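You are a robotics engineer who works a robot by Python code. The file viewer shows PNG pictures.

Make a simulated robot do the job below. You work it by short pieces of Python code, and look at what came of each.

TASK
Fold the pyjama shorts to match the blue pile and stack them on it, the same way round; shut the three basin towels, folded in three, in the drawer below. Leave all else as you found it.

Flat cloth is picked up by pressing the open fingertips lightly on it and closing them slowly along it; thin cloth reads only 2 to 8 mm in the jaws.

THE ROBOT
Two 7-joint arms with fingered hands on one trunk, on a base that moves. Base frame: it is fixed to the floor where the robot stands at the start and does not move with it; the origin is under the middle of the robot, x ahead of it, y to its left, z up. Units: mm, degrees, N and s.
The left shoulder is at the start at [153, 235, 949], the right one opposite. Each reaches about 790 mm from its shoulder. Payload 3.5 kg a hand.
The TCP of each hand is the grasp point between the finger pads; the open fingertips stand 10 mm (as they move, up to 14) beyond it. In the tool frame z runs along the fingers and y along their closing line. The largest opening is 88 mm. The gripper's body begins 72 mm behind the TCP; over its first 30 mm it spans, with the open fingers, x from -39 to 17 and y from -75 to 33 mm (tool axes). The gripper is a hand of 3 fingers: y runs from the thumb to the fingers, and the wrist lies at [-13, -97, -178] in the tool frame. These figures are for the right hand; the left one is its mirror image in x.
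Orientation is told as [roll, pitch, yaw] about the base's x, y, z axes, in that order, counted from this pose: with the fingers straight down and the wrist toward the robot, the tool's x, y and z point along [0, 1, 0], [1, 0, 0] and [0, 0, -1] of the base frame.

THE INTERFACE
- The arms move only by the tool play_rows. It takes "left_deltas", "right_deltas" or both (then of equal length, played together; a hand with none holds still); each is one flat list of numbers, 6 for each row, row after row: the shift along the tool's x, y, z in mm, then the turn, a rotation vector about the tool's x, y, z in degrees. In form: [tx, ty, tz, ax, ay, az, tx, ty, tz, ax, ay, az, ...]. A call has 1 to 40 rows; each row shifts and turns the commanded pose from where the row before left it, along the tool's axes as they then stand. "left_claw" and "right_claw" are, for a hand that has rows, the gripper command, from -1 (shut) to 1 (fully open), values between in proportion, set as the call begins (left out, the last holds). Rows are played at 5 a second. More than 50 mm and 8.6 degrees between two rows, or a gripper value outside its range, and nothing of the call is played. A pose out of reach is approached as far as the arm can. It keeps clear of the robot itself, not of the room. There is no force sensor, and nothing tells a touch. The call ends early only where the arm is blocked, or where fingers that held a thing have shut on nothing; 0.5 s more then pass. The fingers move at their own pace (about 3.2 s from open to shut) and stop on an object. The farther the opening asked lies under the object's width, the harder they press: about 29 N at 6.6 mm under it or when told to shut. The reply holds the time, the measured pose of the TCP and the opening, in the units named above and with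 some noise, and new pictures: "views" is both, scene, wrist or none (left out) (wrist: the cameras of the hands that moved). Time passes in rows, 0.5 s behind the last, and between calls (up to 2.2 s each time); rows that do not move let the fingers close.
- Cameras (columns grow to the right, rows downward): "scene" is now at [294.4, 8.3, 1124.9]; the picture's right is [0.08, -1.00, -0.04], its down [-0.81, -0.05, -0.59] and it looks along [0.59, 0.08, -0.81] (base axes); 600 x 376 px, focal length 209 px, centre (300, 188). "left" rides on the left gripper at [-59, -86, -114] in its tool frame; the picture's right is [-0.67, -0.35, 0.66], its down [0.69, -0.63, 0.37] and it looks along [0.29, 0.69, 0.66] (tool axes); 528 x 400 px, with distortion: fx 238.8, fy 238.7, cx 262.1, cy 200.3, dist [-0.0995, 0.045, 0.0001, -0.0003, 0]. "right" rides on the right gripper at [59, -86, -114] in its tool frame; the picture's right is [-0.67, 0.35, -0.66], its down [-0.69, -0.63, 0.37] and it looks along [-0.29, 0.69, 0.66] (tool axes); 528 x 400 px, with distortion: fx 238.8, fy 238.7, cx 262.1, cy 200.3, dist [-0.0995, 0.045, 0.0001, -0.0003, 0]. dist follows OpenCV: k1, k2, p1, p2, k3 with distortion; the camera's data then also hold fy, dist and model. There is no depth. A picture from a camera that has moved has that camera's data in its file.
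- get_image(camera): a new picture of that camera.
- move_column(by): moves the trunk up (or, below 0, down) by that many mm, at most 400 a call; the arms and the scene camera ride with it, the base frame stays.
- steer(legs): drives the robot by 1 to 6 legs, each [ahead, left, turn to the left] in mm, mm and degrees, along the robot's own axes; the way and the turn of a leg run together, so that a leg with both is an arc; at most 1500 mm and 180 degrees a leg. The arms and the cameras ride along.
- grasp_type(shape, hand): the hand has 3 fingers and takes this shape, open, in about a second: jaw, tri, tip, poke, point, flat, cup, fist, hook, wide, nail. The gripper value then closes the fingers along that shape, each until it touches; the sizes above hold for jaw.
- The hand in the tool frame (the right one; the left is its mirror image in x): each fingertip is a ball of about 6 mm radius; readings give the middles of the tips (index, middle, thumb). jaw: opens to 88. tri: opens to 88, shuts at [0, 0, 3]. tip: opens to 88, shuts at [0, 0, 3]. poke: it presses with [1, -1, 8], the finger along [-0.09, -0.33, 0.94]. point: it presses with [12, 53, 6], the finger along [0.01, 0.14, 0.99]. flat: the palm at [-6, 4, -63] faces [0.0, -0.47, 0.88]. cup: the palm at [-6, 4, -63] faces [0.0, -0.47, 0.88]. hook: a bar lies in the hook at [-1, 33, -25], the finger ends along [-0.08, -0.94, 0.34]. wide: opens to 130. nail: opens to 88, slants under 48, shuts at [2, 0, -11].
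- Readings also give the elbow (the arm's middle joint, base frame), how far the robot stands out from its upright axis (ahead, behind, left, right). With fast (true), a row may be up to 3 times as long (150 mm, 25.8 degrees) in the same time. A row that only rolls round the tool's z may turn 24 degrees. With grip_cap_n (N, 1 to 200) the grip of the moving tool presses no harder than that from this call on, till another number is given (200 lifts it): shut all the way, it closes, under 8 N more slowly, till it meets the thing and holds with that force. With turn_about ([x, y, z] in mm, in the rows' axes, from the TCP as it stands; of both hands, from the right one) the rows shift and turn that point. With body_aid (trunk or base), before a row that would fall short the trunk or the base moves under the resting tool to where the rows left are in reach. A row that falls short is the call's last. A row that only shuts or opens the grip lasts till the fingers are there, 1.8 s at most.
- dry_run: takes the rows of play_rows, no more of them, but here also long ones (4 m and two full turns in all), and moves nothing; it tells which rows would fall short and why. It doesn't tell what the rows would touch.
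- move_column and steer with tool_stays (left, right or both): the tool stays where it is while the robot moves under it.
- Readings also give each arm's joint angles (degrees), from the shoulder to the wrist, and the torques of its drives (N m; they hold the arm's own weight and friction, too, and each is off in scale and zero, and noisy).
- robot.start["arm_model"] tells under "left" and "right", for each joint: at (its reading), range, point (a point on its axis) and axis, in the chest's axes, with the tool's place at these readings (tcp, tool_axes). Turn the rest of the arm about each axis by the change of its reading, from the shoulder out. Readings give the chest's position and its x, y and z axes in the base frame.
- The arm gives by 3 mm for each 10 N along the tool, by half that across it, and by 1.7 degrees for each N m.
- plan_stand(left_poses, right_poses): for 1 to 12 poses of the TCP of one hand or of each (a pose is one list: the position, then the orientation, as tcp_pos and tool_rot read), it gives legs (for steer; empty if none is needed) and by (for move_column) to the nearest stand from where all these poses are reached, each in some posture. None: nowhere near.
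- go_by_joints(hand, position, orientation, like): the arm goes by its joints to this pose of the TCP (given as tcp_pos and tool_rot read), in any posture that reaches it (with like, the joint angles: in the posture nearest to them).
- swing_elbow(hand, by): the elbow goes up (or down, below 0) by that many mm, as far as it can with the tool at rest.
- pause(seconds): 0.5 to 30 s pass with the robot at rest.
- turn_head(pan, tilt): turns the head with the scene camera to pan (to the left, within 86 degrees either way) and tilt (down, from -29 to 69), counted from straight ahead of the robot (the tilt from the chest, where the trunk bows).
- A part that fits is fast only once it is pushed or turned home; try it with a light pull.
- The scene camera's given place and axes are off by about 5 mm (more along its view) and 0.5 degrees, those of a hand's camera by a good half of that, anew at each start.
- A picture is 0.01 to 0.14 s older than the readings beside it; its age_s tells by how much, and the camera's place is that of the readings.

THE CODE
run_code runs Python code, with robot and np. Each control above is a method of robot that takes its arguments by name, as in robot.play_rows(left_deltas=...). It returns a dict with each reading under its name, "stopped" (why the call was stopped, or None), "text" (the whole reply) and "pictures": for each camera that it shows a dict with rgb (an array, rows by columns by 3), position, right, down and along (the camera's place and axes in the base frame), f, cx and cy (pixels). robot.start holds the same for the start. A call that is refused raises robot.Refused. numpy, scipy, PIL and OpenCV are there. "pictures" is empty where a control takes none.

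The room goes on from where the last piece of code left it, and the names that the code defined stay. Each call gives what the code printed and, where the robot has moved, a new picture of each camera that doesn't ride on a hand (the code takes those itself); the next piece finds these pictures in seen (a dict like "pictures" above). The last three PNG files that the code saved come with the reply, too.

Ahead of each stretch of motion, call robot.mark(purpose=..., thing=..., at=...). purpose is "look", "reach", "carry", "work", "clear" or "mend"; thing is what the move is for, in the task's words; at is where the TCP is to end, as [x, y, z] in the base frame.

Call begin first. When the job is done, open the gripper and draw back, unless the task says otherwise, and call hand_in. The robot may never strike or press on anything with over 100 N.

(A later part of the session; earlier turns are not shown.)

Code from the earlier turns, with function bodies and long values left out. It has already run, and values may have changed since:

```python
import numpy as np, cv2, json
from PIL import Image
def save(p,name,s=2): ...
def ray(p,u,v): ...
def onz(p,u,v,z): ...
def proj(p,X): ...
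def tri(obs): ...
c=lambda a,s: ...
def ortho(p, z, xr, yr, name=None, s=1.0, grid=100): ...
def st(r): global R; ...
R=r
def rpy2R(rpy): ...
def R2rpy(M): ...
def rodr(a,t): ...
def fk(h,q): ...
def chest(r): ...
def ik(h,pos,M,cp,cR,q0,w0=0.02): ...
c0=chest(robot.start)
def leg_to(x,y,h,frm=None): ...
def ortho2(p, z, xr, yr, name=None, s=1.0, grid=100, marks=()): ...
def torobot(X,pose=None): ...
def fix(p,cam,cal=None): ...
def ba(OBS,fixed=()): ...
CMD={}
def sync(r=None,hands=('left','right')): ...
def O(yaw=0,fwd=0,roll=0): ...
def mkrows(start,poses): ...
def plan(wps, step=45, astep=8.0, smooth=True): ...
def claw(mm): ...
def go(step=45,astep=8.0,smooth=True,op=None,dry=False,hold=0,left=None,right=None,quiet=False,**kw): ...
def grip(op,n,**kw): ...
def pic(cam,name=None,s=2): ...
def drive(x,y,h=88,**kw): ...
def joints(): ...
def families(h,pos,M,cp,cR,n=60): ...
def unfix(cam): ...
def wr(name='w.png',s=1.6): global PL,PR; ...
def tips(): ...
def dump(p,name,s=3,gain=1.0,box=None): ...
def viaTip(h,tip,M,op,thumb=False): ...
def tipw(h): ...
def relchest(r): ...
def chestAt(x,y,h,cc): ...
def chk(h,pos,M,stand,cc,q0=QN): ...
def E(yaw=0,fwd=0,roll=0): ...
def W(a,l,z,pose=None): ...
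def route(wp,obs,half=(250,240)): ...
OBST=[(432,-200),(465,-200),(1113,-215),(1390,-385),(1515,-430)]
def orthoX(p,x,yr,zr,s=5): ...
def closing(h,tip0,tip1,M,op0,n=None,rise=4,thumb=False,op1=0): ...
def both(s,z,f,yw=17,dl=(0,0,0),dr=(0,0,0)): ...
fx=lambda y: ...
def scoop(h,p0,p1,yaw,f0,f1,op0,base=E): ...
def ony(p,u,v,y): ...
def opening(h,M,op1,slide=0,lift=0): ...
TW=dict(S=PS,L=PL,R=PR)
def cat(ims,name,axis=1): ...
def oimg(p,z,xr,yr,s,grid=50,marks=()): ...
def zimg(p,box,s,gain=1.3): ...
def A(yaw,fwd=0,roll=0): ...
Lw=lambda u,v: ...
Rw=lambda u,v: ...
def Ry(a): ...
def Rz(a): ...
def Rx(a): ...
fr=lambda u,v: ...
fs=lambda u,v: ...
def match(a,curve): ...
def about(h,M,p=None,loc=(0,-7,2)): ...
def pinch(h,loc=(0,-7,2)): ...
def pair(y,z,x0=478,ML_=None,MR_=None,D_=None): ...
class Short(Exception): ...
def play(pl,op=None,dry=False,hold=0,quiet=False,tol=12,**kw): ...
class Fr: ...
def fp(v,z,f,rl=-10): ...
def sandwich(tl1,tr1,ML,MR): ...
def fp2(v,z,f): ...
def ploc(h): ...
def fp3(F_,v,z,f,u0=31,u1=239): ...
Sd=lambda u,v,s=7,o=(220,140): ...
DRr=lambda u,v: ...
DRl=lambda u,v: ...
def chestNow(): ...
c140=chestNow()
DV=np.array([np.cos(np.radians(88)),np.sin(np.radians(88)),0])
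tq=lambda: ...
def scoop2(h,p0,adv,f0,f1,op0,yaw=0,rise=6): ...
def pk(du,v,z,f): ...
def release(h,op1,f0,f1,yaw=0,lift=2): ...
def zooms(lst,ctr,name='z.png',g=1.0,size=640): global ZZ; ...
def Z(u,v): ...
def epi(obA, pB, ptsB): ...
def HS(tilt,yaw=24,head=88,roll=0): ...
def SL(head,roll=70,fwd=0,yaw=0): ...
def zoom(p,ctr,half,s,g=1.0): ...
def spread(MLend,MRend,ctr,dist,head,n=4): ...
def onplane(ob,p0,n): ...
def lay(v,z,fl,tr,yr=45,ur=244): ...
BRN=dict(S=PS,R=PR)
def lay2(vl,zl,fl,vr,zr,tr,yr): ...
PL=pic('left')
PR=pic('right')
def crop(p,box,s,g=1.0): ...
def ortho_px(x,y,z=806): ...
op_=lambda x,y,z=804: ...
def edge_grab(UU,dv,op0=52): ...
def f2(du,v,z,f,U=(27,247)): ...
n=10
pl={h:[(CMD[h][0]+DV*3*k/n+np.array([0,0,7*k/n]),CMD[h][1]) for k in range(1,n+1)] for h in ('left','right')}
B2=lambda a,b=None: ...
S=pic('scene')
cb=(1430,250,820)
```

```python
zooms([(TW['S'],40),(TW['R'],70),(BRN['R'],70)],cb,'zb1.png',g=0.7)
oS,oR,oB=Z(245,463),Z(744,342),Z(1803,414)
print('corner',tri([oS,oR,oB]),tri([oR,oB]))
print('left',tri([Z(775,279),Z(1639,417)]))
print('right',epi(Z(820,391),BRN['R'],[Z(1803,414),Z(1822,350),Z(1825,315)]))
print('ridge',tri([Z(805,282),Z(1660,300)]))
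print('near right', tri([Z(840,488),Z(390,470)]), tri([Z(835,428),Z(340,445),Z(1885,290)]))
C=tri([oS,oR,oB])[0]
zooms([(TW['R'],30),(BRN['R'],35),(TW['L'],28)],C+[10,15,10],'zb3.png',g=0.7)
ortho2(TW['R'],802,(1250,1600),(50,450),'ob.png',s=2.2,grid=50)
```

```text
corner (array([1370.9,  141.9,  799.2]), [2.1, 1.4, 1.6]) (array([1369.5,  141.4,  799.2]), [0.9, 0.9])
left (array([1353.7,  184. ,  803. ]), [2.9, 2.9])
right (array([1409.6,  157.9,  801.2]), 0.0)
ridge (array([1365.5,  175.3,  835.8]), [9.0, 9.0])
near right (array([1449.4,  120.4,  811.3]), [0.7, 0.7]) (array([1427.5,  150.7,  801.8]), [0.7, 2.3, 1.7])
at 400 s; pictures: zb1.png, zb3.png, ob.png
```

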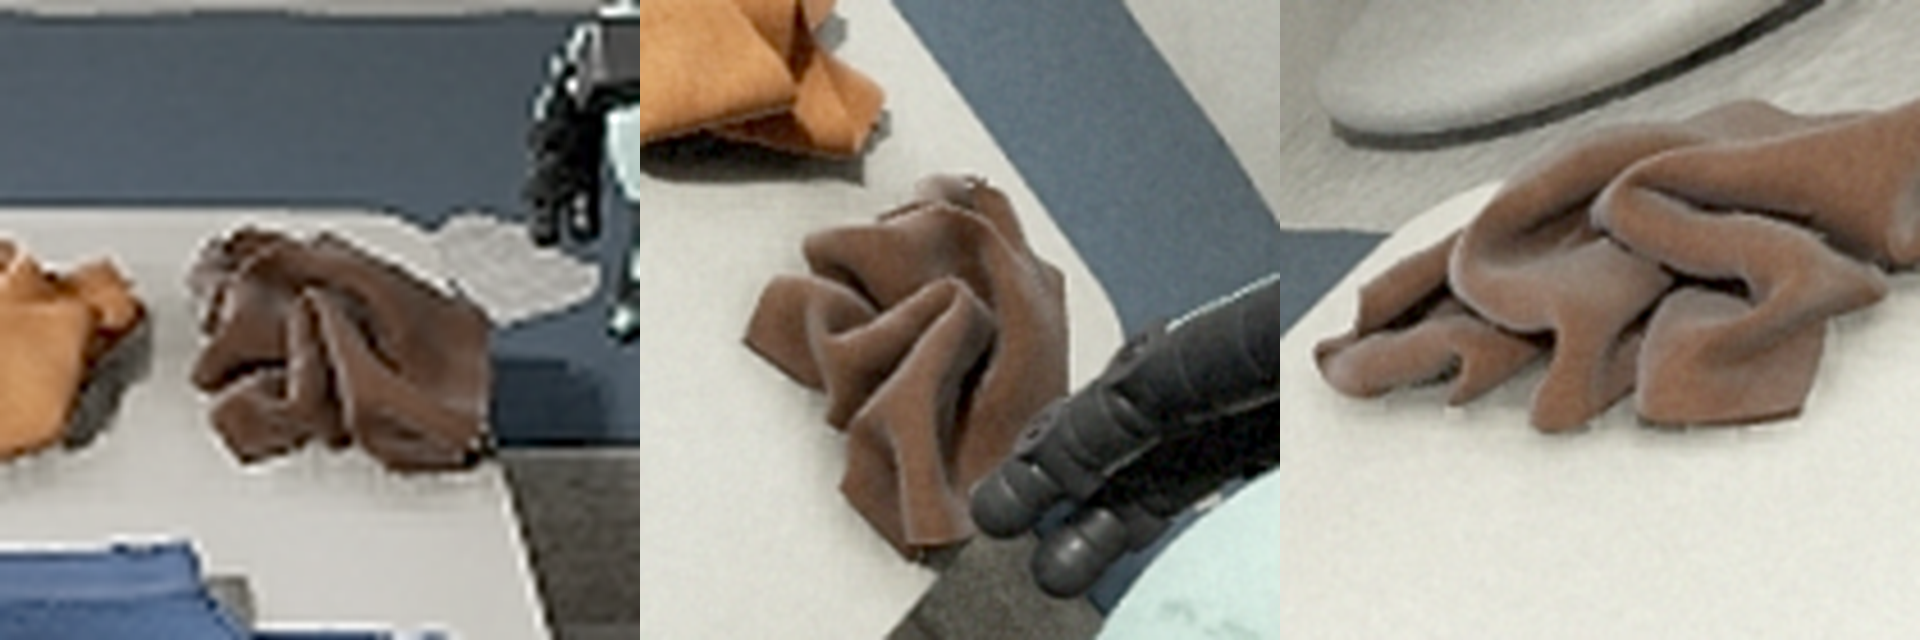

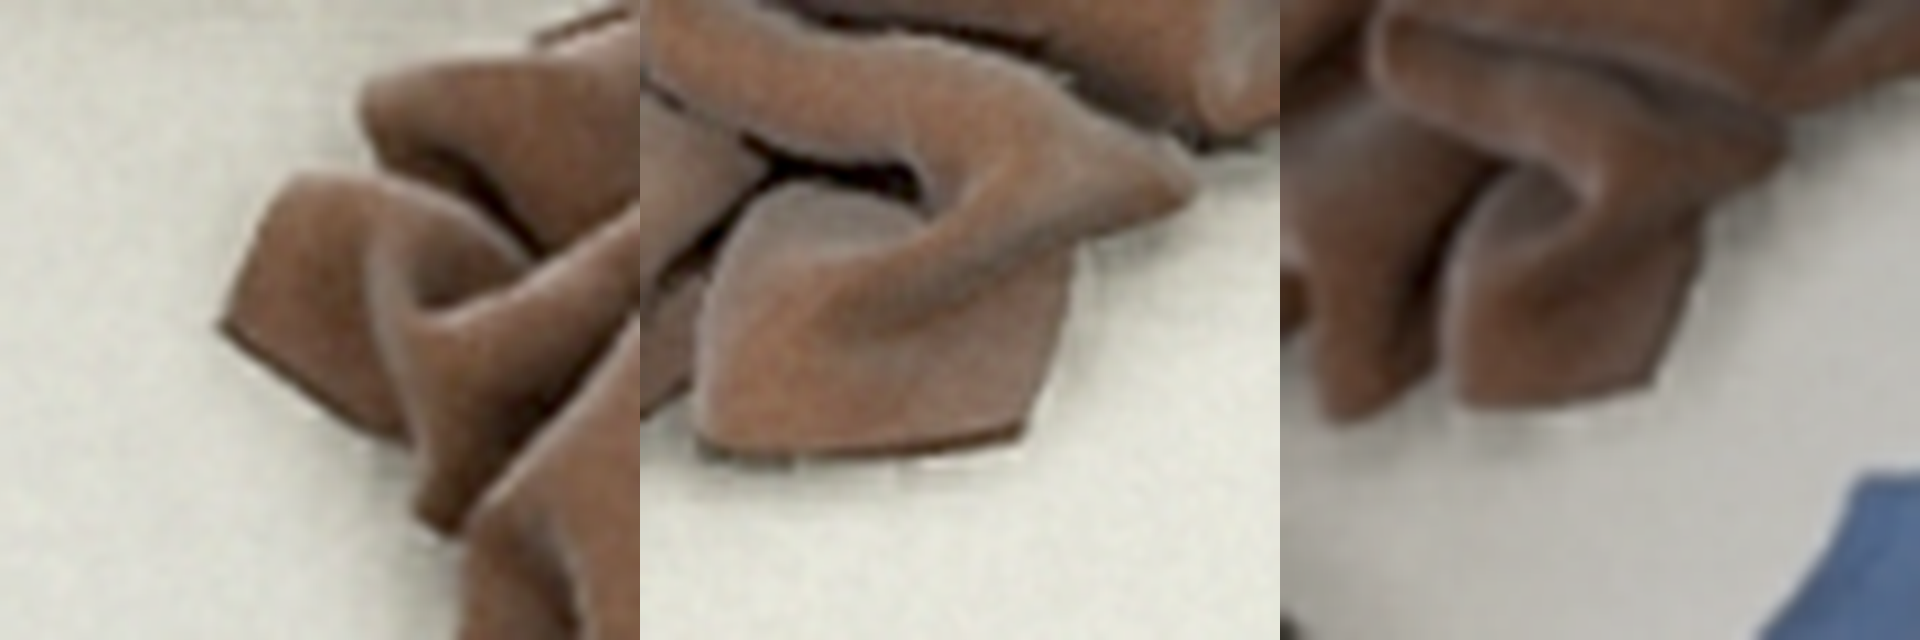

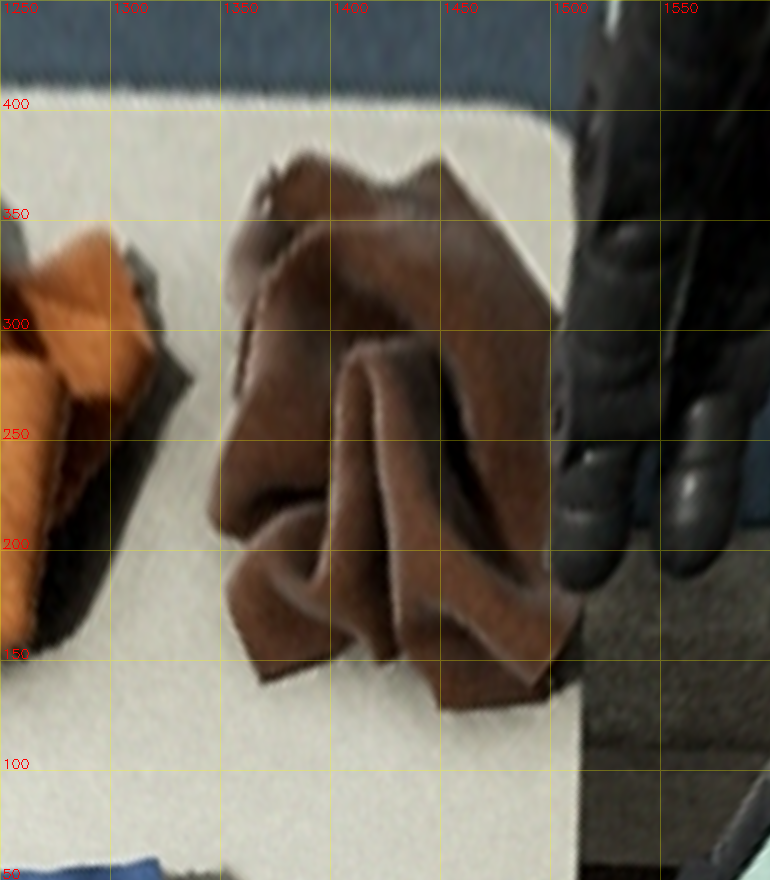

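```python
joints()
for h,q0 in (('left',np.array(R['left_joint angles'],float)),('right',np.array(R['right_joint angles'],float))):
    for yaw,f in ((-20,0),(-20,15),(0,10),(-40,10)):
        chk(h,np.array([1376,160,808.]),O(yaw,f),(1120,-490,88),c140,q0)
chk('right',np.array([1495,150,830.]),O(0,10),(1120,-500,88),c140,np.array(R['right_joint angles'],float))
print([ (j['range']) for j in robot.start['arm_model']['left']['joints']] if 'joints' in robot.start['arm_model']['left'] else robot.start['arm_model']['left'].keys())
print(R['text'])
```

```text
[[67.2, 27.2, -41.0, 67.8, 54.4, -83.9, 67.2], [68.8, 26.3, -43.4, 66.9, 55.2, -83.7, 69.4]] [[626.0, -351.0, 993.0], [1214.0, -367.0, 998.0]] [-199.0, 255.0]
left [1376.  160.  808.] err 59 [ 93. -17. -75.  11.  66. -42.  53.] elb [1087. -183. 1054.] wr [1275.   22.  982.]
left [1376.  160.  808.] err 36 [ 90. -18. -76.  11.  43. -33.  68.] elb [1089. -190. 1040.] wr [1279.    8.  955.]
left [1376.  160.  808.] err 57 [ 92. -20. -78.  11.  47. -49.  90.] elb [1099. -198. 1046.] wr [1299.   -7.  967.]
left [1376.  160.  808.] err 41 [ 90. -15. -69.  11.  72. -27.  18.] elb [1075. -176. 1045.] wr [1252.   35.  964.]
right [1376.  160.  808.] err 0 [ 59.  36. -39.  73.  51. -88.  83.] elb [1486. -188.  976.] wr [1351.   66.  986.]
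right [1376.  160.  808.] err 0 [ 52.  37. -41.  82.  31. -83.  91.] elb [1496. -212.  950.] wr [1335.   26.  955.]
right [1376.  160.  808.] err 0 [ 53.  43. -41.  81.  45. -65.  63.] elb [1524. -218.  970.] wr [1384.   33.  966.]
right [1376.  160.  808.] err 0 [  57.   28.  -37.   72.   36. -103.  109.] elb [1450. -188.  953.] wr [1301.   58.  966.]
right [1495.  150.  830.] err 0 [ 50.  54. -34.  76.  58. -56.  44.] elb [1572. -256.  996.] wr [1503.   23.  988.]
dict_keys(['at', 'range', 'point', 'axis', 'slides', 'tcp', 'tool_axes'])
t: 400.3
left_tcp_pos: [817.2, -24.5, 838.4]
left_tool_rot: [0.2, 0.0, 88.2]
left_opening: 55.4
left_shape: jaw
left_fingertips: [[-4.6, 32.8, 3.2], [9.2, 33.7, 3.2], [0.8, -34.0, 2.2]]
left_joint angles: [67.2, 27.2, -41.0, 67.8, 54.4, -83.9, 67.2]
left_joint torques: [13.75, 4.22, 4.47, 3.3, -0.2, 0.16, 0.04]
left_elbow: [626.0, -351.0, 993.0]
right_tcp_pos: [1036.9, -32.9, 839.3]
right_tool_rot: [0.2, 0.2, 88.0]
right_opening: 53.1
right_shape: jaw
right_fingertips: [[5.5, 33.6, 3.0], [-8.5, 32.7, 3.6], [0.3, -34.3, 2.5]]
right_joint angles: [68.8, 26.3, -43.4, 66.9, 55.2, -83.7, 69.4]
right_joint torques: [15.81, 3.92, 4.8, 3.03, -0.17, 0.18, 0.07]
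right_elbow: [1214.0, -367.0, 998.0]
left joints allow a turn about the tool's z of: [70.0, -60.0]
right joints allow a turn about the tool's z of: [60.0, -70.0]
trunk travel left (down, up): [-199.0, 255.0]
robot x, y, heading: [913.4, -706.1, 88.1]
stands out: [740.0, 260.0, 380.0, 370.0]
chest position: [913.1, -681.9, 1120.1]
chest axes: [[0.0326, 0.9836, -0.1772], [-0.9995, 0.0331, 0.0], [0.0058, 0.1771, 0.9842]]
head pan, tilt: [-3.0, 39.9]
at 400 s; pictures: none, as the robot has not moved
```

```python
robot.mark(purpose='clear',thing='orange towel',at=[800,-130,965])
L0,R0=CMD['left'][0],CMD['right'][0]
wl=[(L0+[0,0,40],O(0,0)),(W(560,120,975),O(-5,12))]
wrr=[(R0+[0,0,40],O(0,0)),(W(540,-190,975),O(0,12))]
r=go(left=wl,right=wrr,dry=True)
legs=route([(1120,-505,88)],OBST)
```

```text
Traceback (most recent call last):
  File "code167", line 5, in <module>
    r=go(left=wl,right=wrr,dry=True)
  File "code17", line 60, in go
    return play(plan(w,step,astep,smooth),op=op,dry=dry,hold=hold,quiet=quiet,**kw)
                ~~~~^^^^^^^^^^^^^^^^^^^^^
  File "code17", line 23, in plan
    dur=[max(1e-3,max(max(np.linalg.norm(W[h][i+1][0]-W[h][i][0])/steps[i],np.degrees(Rot.from_matrix(W[h][i][1].T@W[h][i+1][1]).magnitude())/astep) for h in hs)) for i in range(n)]
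                  ~~~^^^^^^^^^^^^^^^^^^^^^^^^^^^^^^^^^^^^^^^^^^^^^^^^^^^^^^^^^^^^^^^^^^^^^^^^^^^^^^^^^^^^^^^^^^^^^^^^^^^^^^^^^^^^^^^^^^^^^^^^^^^^^^^^^^^^^^^^^^^^
  File "code17", line 23, in <genexpr>
    dur=[max(1e-3,max(max(np.linalg.norm(W[h][i+1][0]-W[h][i][0])/steps[i],np.degrees(Rot.from_matrix(W[h][i][1].T@W[h][i+1][1]).magnitude())/astep) for h in hs)) for i in range(n)]
                                                                                      ~~~~~~~~~~~~~~~^^^^^^^^^^^^^^^^^^^^^^^^^^^
ValueError: Expected `matrix` to have shape (3, 3) or (N, 3, 3), got (3,)
at 400 s; pictures: none, as the robot has not moved
```

```python
R0=np.array([[0,1,0],[1,0,0],[0,0,-1.]])
print(rpy2R(R['left_tool_rot']).round(2),CMD['left'][1].round(2))
# names that helpers rely on
import types
used=set()
for k,v in list(globals().items()):
    if isinstance(v,types.FunctionType):
        def names(co):
            s=set(co.co_names)
            for c_ in co.co_consts:
                if isinstance(c_,types.CodeType): s|=names(c_)
            return s
        used|={n_ for n_ in names(v.__code__) if n_ in globals()}
print(sorted(used))
```

```text
[[-1.    0.03 -0.  ]
 [ 0.03  1.    0.  ]
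 [ 0.   -0.   -1.  ]] [[-1.    0.03  0.  ]
 [ 0.03  1.   -0.  ]
 [-0.    0.   -1.  ]]
['A', 'AM', 'CAL', 'CMD', 'D', 'DR', 'E', 'F', 'F2', 'FD', 'HS', 'Image', 'LOC', 'Lg', 'M55', 'ML', 'MR', 'O', 'PL', 'PR', 'PS', 'PchipInterpolator', 'R', 'R0', 'Rg', 'Rot', 'Rx', 'Ry', 'Rz', 'SL', 'Short', 'Slerp', 'UL', 'ZZ', '_play', 'a', 'about', 'ax', 'c', 'chest', 'chestAt', 'claw', 'closing', 'crop', 'cv2', 'dump', 'fix', 'fk', 'go', 'ik', 'least_squares', 'leg_to', 'mkrows', 'np', 'ortho2', 'pic', 'plan', 'play', 'ploc', 'proj', 'r_', 'ray', 'rng', 'robot', 'rodr', 'rpy2R', 'save', 'st', 'sync', 'tips', 'tipw', 'torobot', 'tri', 'uL', 'uR', 'viaTip', 'x', 'zoom']
at 400 s; pictures: none, as the robot has not moved
```

```python
robot.mark(purpose='clear',thing='orange towel',at=[812,-142,975])
pL_,pR_=CMD['left'][0],CMD['right'][0]
wl=[(pL_+[0,0,40],O(0,0)),(W(560,120,975),O(-5,12))]
wrr=[(pR_+[0,0,40],O(0,0)),(W(540,-190,975),O(0,12))]
r=go(left=wl,right=wrr,dry=True)
legs=route([(1120,-505,88)],OBST)
print(r['text'][:300] if isinstance(r,dict) else r)
```

```text
DRY 7 every row is in reach
left fingertips at the last pose, as now bent (base frame): [[821.0, -109.0, 978.0], [807.0, -107.0, 978.0], [808.0, -173.0, 964.0]]
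right fingertips at the last pose, as now bent (base frame): [[1116.0, -138.0, 978.0], [1130.0, -139.0, 977.0], [1119.0, -204.0, 965.0]]
legs [[208.0, -199.6, -0.1]] clear [352. 329.  40.  26. 152.] min x 669
every row is in reach
left fingertips at the last pose, as now bent (base frame): [[821.0, -109.0, 978.0], [807.0, -107.0, 978.0], [808.0, -173.0, 964.0]]
right fingertips at the last pose, as now bent (base frame): [[1116.0, -138.0, 978.0], [1130.0, -139.0, 977.0], [1119.0, -204.0, 965.0]]
at 400 s; pictures: scene
```

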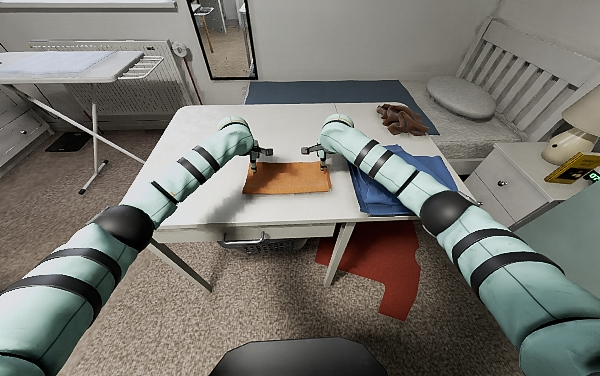

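```python
r=go(left=wl,right=wrr,step=[25,45],op=B2(40))
joints()
S=pic('scene'); ortho2(S,815,(650,1200),(-280,120),'o_or.png',s=1.8,grid=50); SOR=S
if min(R['left_elbow'][2],R['right_elbow'][2])>915:
    robot.mark(purpose='reach',thing='brown towel',at=[1328,28,975])
    r=drive(1120,-505,88)
    S=pic('scene'); wr('w_b1.png'); joints()
```

```text
t: 402.4 | stopped: None | left_tcp_pos: [811.7, -140.6, 972.9] | left_tool_rot: [0.0, -11.6, 83.0] | left_opening: 39.1 | right_tcp_pos: [1120.7, -171.0, 973.6] | right_tool_rot: [-0.1, -12.0, 88.1] | right_opening: 39.1 | robot x, y, heading: [913.4, -706.1, 88.1]
[[61.7, 42.2, -35.1, 115.4, 67.3, -112.4, 90.9], [55.8, 54.9, -31.6, 123.0, 70.5, -109.8, 93.7]] [[545.0, -375.0, 1005.0], [1359.0, -440.0, 1021.0]] [-199.0, 255.0]
t: 404.9 | stopped: None | left_tcp_pos: [1020.7, 59.5, 973.2] | left_tool_rot: [0.1, -11.6, 82.9] | left_opening: 39.1 | right_tcp_pos: [1329.1, 28.4, 973.4] | right_tool_rot: [-0.1, -11.9, 87.9] | right_opening: 39.1 | robot x, y, heading: [1118.3, -509.3, 87.8]
[[61.8, 42.2, -35.1, 115.4, 67.4, -112.5, 90.9], [56.0, 54.9, -31.6, 123.0, 70.7, -109.9, 93.8]] [[753.0, -174.0, 1005.0], [1566.0, -241.0, 1022.0]] [-199.0, 256.0]
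at 405 s; pictures: scene, o_or.png, w_b1.png
```

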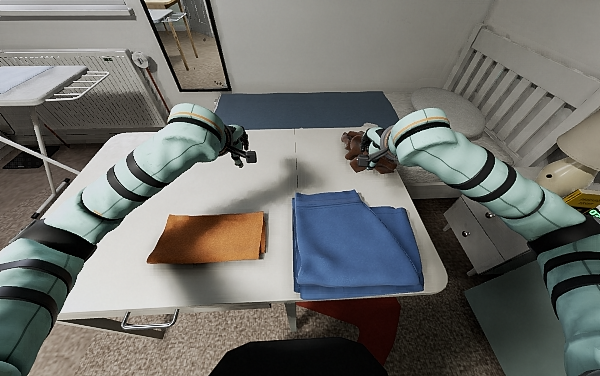

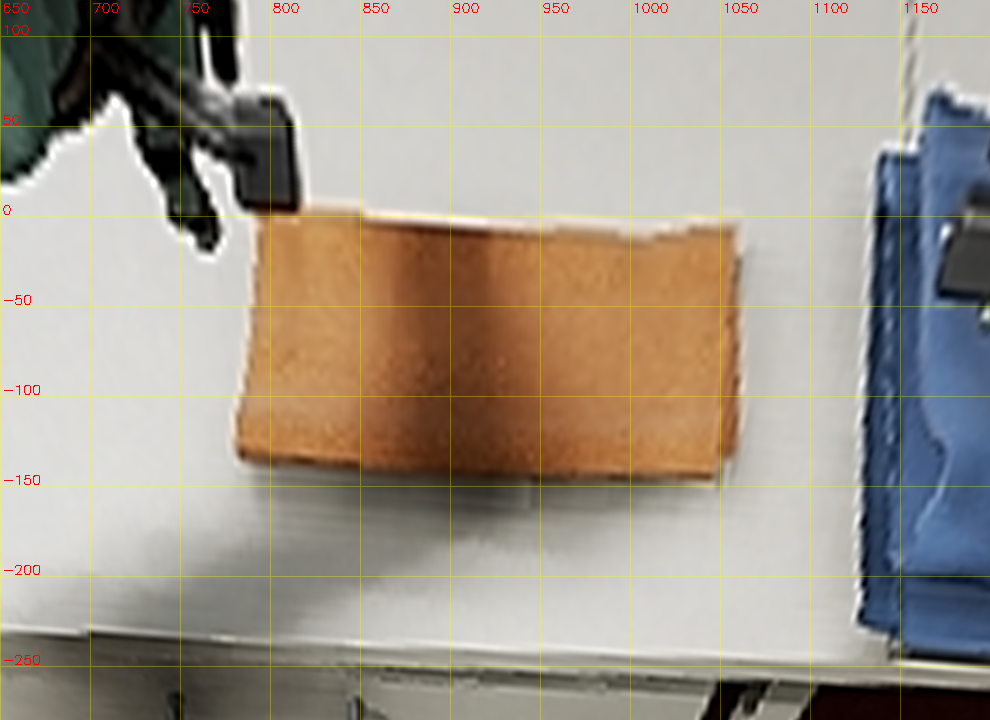

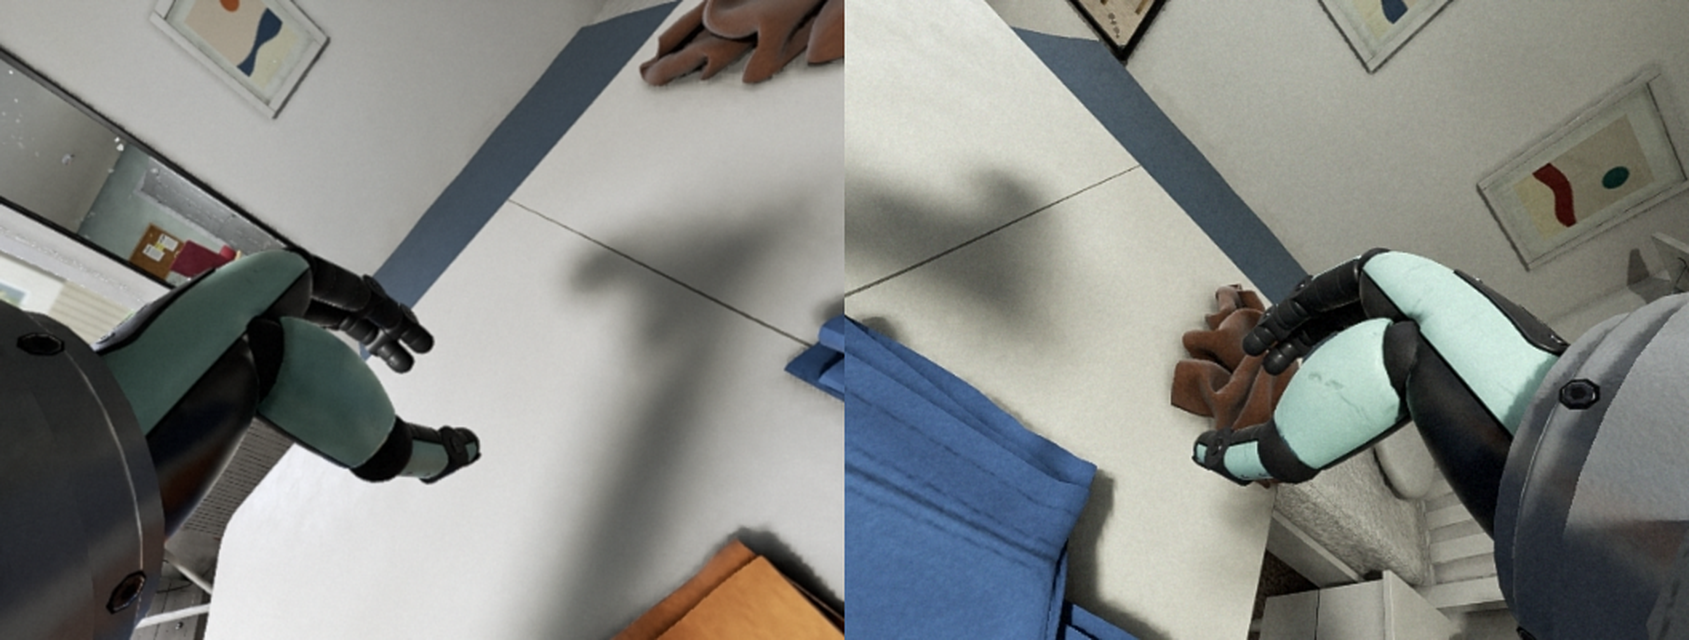

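```python
PB1=dict(S=S,L=PL,R=PR)
cr=(1485,150,820)
zooms([(TW['R'],30),(BRN['R'],40),(TW['L'],28)],cr,'zb4.png',g=0.65)
zooms([(TW['S'],18),(BRN['S'],18),(S,22)],cr,'zb5.png',g=0.65)
```

```text
at 405 s; pictures: zb4.png, zb5.png
```

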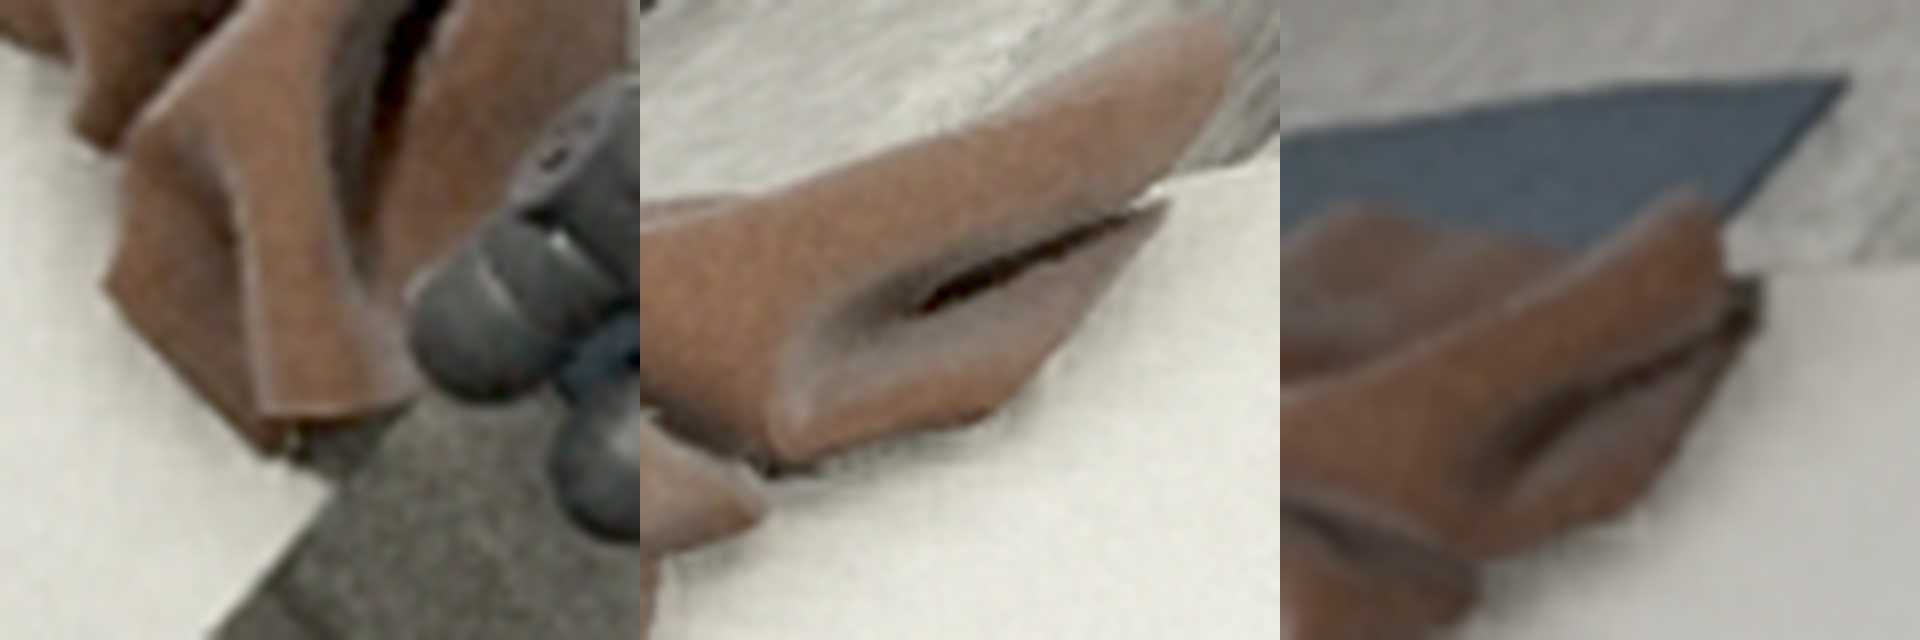

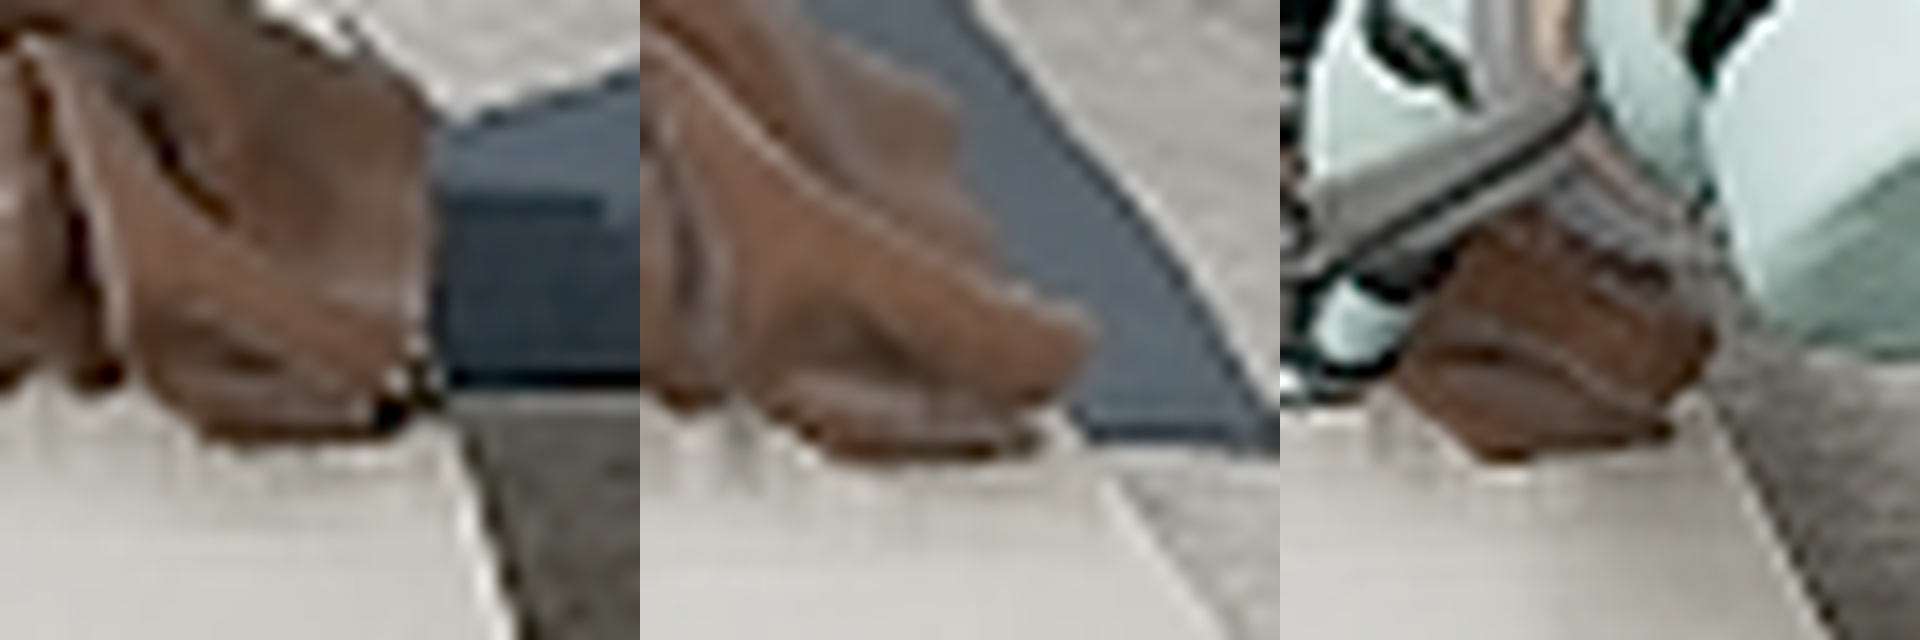

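```python
ortho2(S,0,(700,1700),(-600,100),'fl1.png',s=1.0,grid=100)
ortho2(SOR,0,(700,1700),(-600,100),'fl2.png',s=1.0,grid=100)
for z_ in (100,200,300):
    print(z_,[torobot(onz(S,u,v,z_),R['robot x, y, heading']).round() for u,v in ((207,375),(224,350),(250,340),(352,338),(376,352),(389,375))])
qL=np.array(R['left_joint angles'],float)
for stand in ((1100,-520,68),(1105,-515,72),(1090,-520,64)):
    for yaw,f in ((-22,5),(-22,12),(0,8)):
        chk('left',np.array([1374,158,808.]),O(yaw,f),stand,c140,qL)
print(robot.start['arm_model']['left']['range'],c0,c140)
```

```text
100 [array([140., 392., 100.]), array([223., 334., 100.]), array([255., 218., 100.]), array([ 239., -266.,  100.]), array([ 182., -365.,  100.]), array([ 101., -400.,  100.])]
200 [array([142., 359., 200.]), array([218., 306., 200.]), array([247., 200., 200.]), array([ 233., -244.,  200.]), array([ 180., -336.,  200.]), array([ 106., -368.,  200.])]
300 [array([144., 327., 300.]), array([213., 278., 300.]), array([240., 182., 300.]), array([ 227., -223.,  300.]), array([ 179., -306.,  300.]), array([ 111., -335.,  300.])]
left [1374.  158.  808.] err 8 [ 87.   0. -57.  12.  53. -47.  53.] elb [1116. -145. 1050.] wr [1310.   54.  976.]
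left [1374.  158.  808.] err 0 [ 82.   5. -58.  26.  39. -49.  66.] elb [1089. -131. 1029.] wr [1309.   43.  962.]
left [1374.  158.  808.] err 19 [ 89.  -3. -68.  11.  48. -59.  89.] elb [1130. -161. 1048.] wr [1336.   24.  971.]
left [1374.  158.  808.] err 16 [ 88.  -3. -63.  11.  56. -45.  53.] elb [1110. -153. 1050.] wr [1302.   47.  975.]
left [1374.  158.  808.] err 5 [ 87.  -4. -61.  12.  44. -40.  59.] elb [1110. -156. 1042.] wr [1304.   39.  962.]
left [1374.  158.  808.] err 27 [ 89.  -7. -71.  11.  49. -57.  89.] elb [1123. -168. 1048.] wr [1328.   19.  971.]
left [1374.  158.  808.] err 1 [ 84.   6. -53.  19.  48. -52.  57.] elb [1108. -126. 1042.] wr [1316.   60.  977.]
left [1374.  158.  808.] err 0 [ 78.  12. -56.  36.  37. -55.  72.] elb [1071. -109. 1017.] wr [1309.   43.  962.]
left [1374.  158.  808.] err 11 [ 88.  -1. -64.  12.  46. -61.  90.] elb [1135. -151. 1047.] wr [1344.   30.  971.]
[[-66.0, 170.0], [-23.0, 147.0], [-147.0, 147.0], [2.0, 144.0], [-164.0, 164.0], [-164.0, 164.0], [-172.0, 172.0]] (array([ 95.6,  -0.3, 955.9]), array([[ 0.91,  0.  ,  0.41],
       [ 0.  ,  1.  , -0.  ],
       [-0.41,  0.  ,  0.91]])) (array([  23.43,   -0.75, 1120.4 ]), array([[ 0.98,  0.01,  0.18],
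       [-0.01,  1.  , -0.  ],
       [-0.18, -0.  ,  0.98]]))
at 405 s; pictures: fl1.png, fl2.png
```

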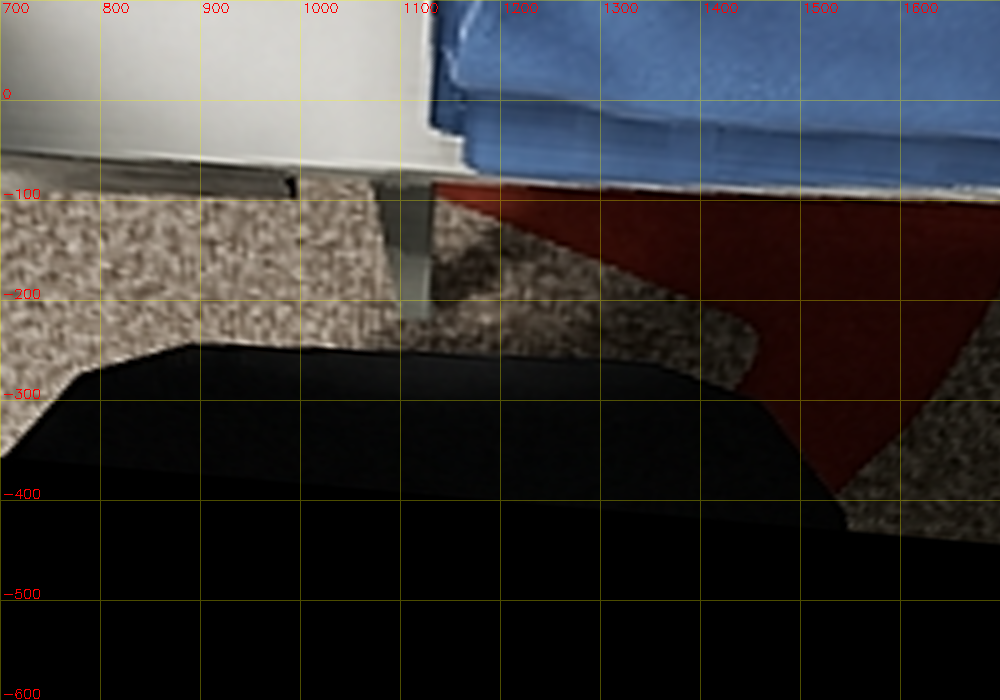

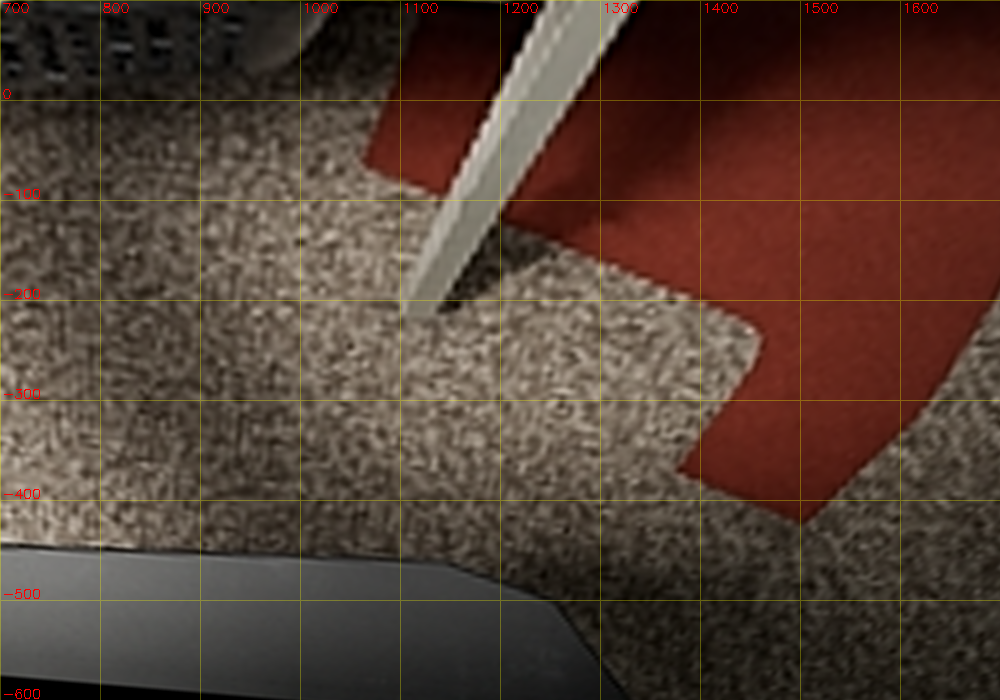

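```python
cc_=(1380,165,808)
zooms([(TW['R'],24),(BRN['R'],28),(PB1['R'],32)],cc_,'zb6.png',g=0.65)
im=np.array(Image.open('zb6.png'))
def toZ(k,X):
    p,(u0,v0,s),size=ZZ[k]; u,v=proj(p,np.array(X,float)); return (int(round(k*size+(u-u0+.5)*s-.5)),int(round((v-v0+.5)*s-.5)))
dA=np.array([np.cos(np.radians(110.3)),np.sin(np.radians(110.3)),0]); dB=np.array([np.cos(np.radians(21)),np.sin(np.radians(21)),0]); CB=np.array([1369.5,141.4,802])
for k in range(3):
    for i in range(0,51,10):
        for j in range(0,51,10):
            cv2.circle(im,toZ(k,CB+dA*i+dB*j),2,(255,255,0),-1)
Image.fromarray(im).save('zb6g.png')
```

```text
at 405 s; pictures: zb6.png, zb6g.png
```

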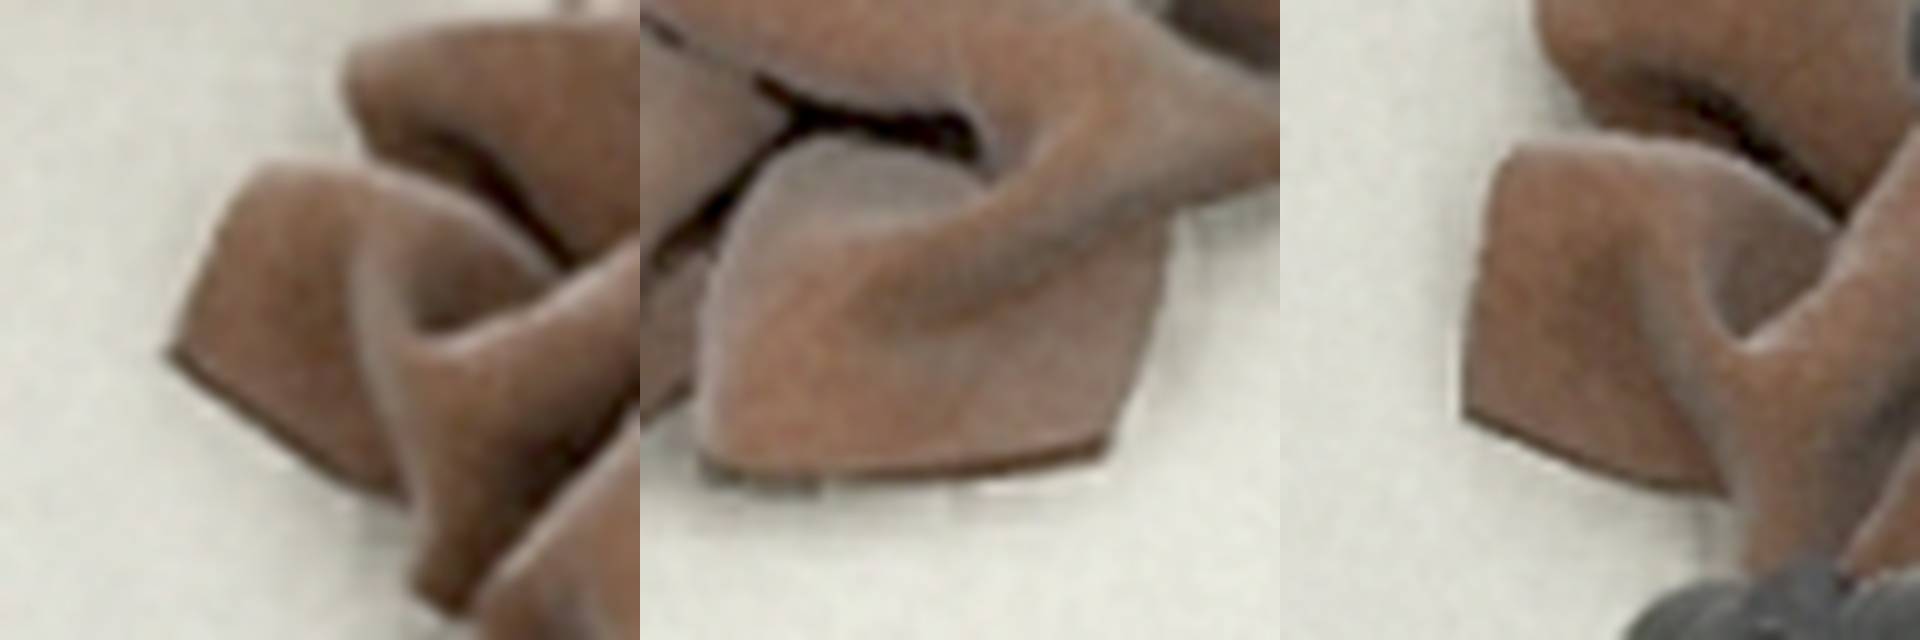

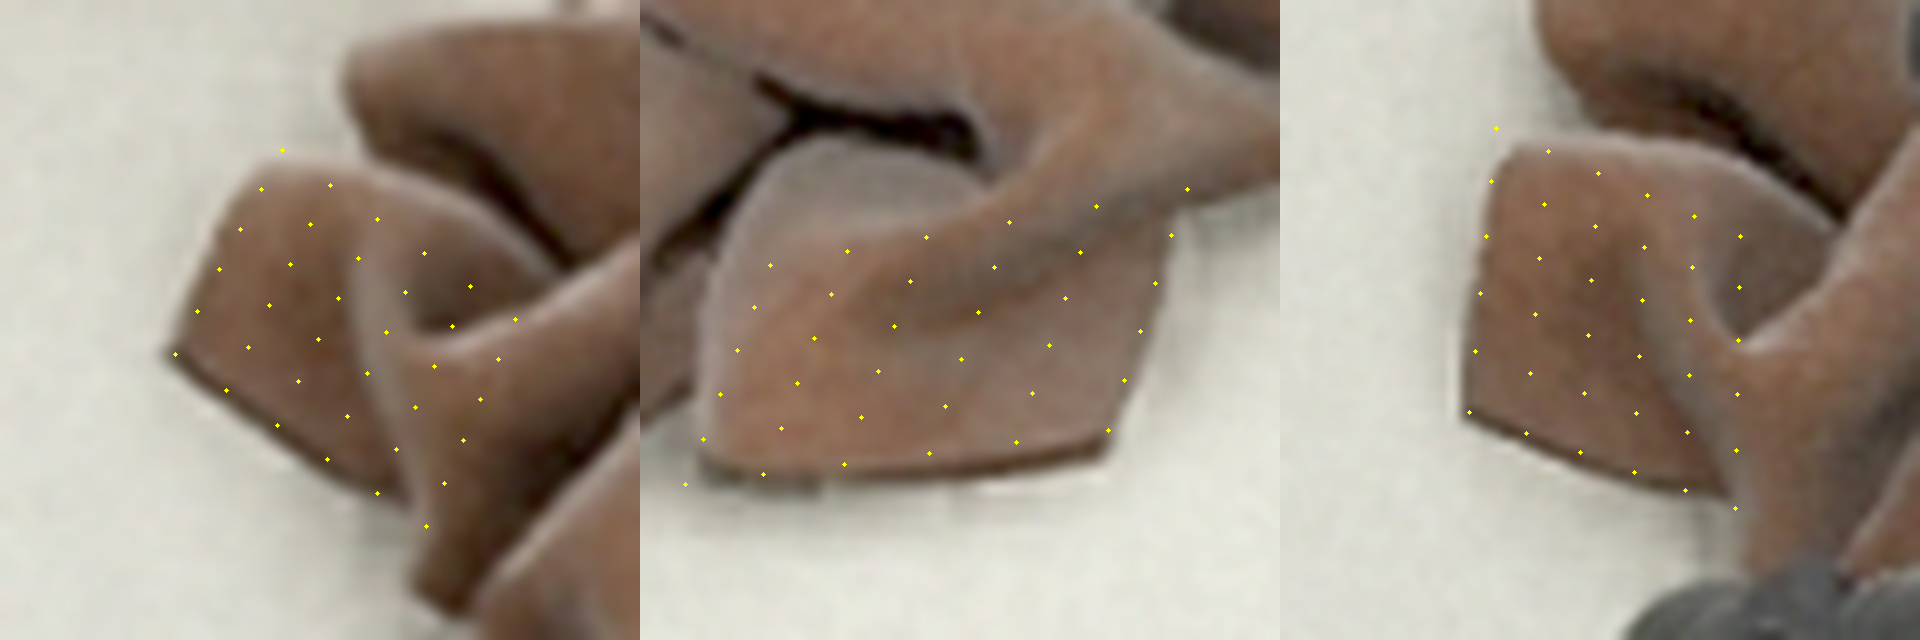

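```python
import linecache
ks=sorted([k for k in linecache.cache if k.startswith('code')],key=lambda s:int(s[4:]))
import re
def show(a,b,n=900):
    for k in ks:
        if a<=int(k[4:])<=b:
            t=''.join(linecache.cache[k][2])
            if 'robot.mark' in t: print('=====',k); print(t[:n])
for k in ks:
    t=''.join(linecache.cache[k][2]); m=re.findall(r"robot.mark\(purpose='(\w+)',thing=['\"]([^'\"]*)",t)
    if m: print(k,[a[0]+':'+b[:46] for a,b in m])
```

```text
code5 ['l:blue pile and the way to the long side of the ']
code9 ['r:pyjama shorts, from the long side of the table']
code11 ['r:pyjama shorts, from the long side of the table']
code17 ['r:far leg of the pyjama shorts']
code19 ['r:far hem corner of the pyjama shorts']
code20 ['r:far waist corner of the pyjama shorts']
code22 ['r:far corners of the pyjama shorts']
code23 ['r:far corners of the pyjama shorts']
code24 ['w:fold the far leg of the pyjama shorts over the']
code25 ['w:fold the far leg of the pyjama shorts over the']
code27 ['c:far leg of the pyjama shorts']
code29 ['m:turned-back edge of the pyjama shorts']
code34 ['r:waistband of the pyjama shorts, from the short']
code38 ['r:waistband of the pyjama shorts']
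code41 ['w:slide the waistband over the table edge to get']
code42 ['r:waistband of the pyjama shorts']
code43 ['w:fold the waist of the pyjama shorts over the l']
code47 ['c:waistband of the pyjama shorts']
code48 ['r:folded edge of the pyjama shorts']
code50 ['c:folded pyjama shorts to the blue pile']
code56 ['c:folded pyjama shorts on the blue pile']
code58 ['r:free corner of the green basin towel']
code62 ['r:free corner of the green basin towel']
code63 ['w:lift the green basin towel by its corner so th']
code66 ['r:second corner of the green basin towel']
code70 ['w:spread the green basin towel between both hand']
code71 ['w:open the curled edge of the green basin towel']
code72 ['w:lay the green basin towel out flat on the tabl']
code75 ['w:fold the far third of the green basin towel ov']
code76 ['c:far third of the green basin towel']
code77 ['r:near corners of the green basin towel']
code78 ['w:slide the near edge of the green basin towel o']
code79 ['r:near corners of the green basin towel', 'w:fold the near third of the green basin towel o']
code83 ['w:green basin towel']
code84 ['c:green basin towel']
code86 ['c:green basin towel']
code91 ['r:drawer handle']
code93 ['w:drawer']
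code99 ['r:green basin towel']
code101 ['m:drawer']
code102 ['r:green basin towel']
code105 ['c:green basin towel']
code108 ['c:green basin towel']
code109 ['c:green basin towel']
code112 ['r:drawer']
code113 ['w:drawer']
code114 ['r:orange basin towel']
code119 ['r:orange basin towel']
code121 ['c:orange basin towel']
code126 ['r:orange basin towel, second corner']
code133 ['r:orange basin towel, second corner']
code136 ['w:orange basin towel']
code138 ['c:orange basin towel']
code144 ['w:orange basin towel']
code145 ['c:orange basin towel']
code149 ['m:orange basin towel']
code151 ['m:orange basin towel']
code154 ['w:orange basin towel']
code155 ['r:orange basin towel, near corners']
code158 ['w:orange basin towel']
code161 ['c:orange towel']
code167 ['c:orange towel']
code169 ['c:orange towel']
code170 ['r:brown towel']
at 405 s; pictures: none, as the robot has not moved
```

```python
legs=route([(1092,-520,64)],OBST[:3],half=(250,330))
robot.mark(purpose='reach',thing='brown basin towel, free corner',at=[1229,36,973])
r=robot.steer(legs=legs); st(r); sync(r); joints()
MB=A(70,8); dG=np.array([np.cos(np.radians(70)),np.sin(np.radians(70)),0])
T0=np.array([1369.5,141.4,807.5])+dG*2
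wpre=viaTip('left',T0+[-4,-8,50],MB,26,True)
d=go(left=[wpre,viaTip('left',T0,MB,26,True)],dry=True)
S=pic('scene'); wr('w_b2.png')
```

```text
legs [[-16.9, 23.1, -23.8]] clear [370. 337.  34.] min x 686
t: 406.6 | stopped: None | left_tcp_pos: [1231.8, 40.3, 973.3] | left_tool_rot: [0.0, -11.6, 59.0] | left_opening: 39.1 | right_tcp_pos: [1501.0, -113.2, 973.9] | right_tool_rot: [-0.1, -11.9, 64.0] | right_opening: 39.1 | robot x, y, heading: [1092.6, -519.7, 64.0]
[[61.8, 42.2, -35.1, 115.4, 67.4, -112.5, 90.9], [55.9, 54.9, -31.6, 123.0, 70.7, -109.9, 93.8]] [[893.0, -65.0, 1005.0], [1609.0, -456.0, 1022.0]] [-199.0, 256.0]
DRY 8 every row is in reach
left fingertips at the last pose, as now bent (base frame): [[1390.0, 184.0, 812.0], [1377.0, 189.0, 812.0], [1368.0, 137.0, 807.0]]
at 407 s; pictures: scene, w_b2.png
```

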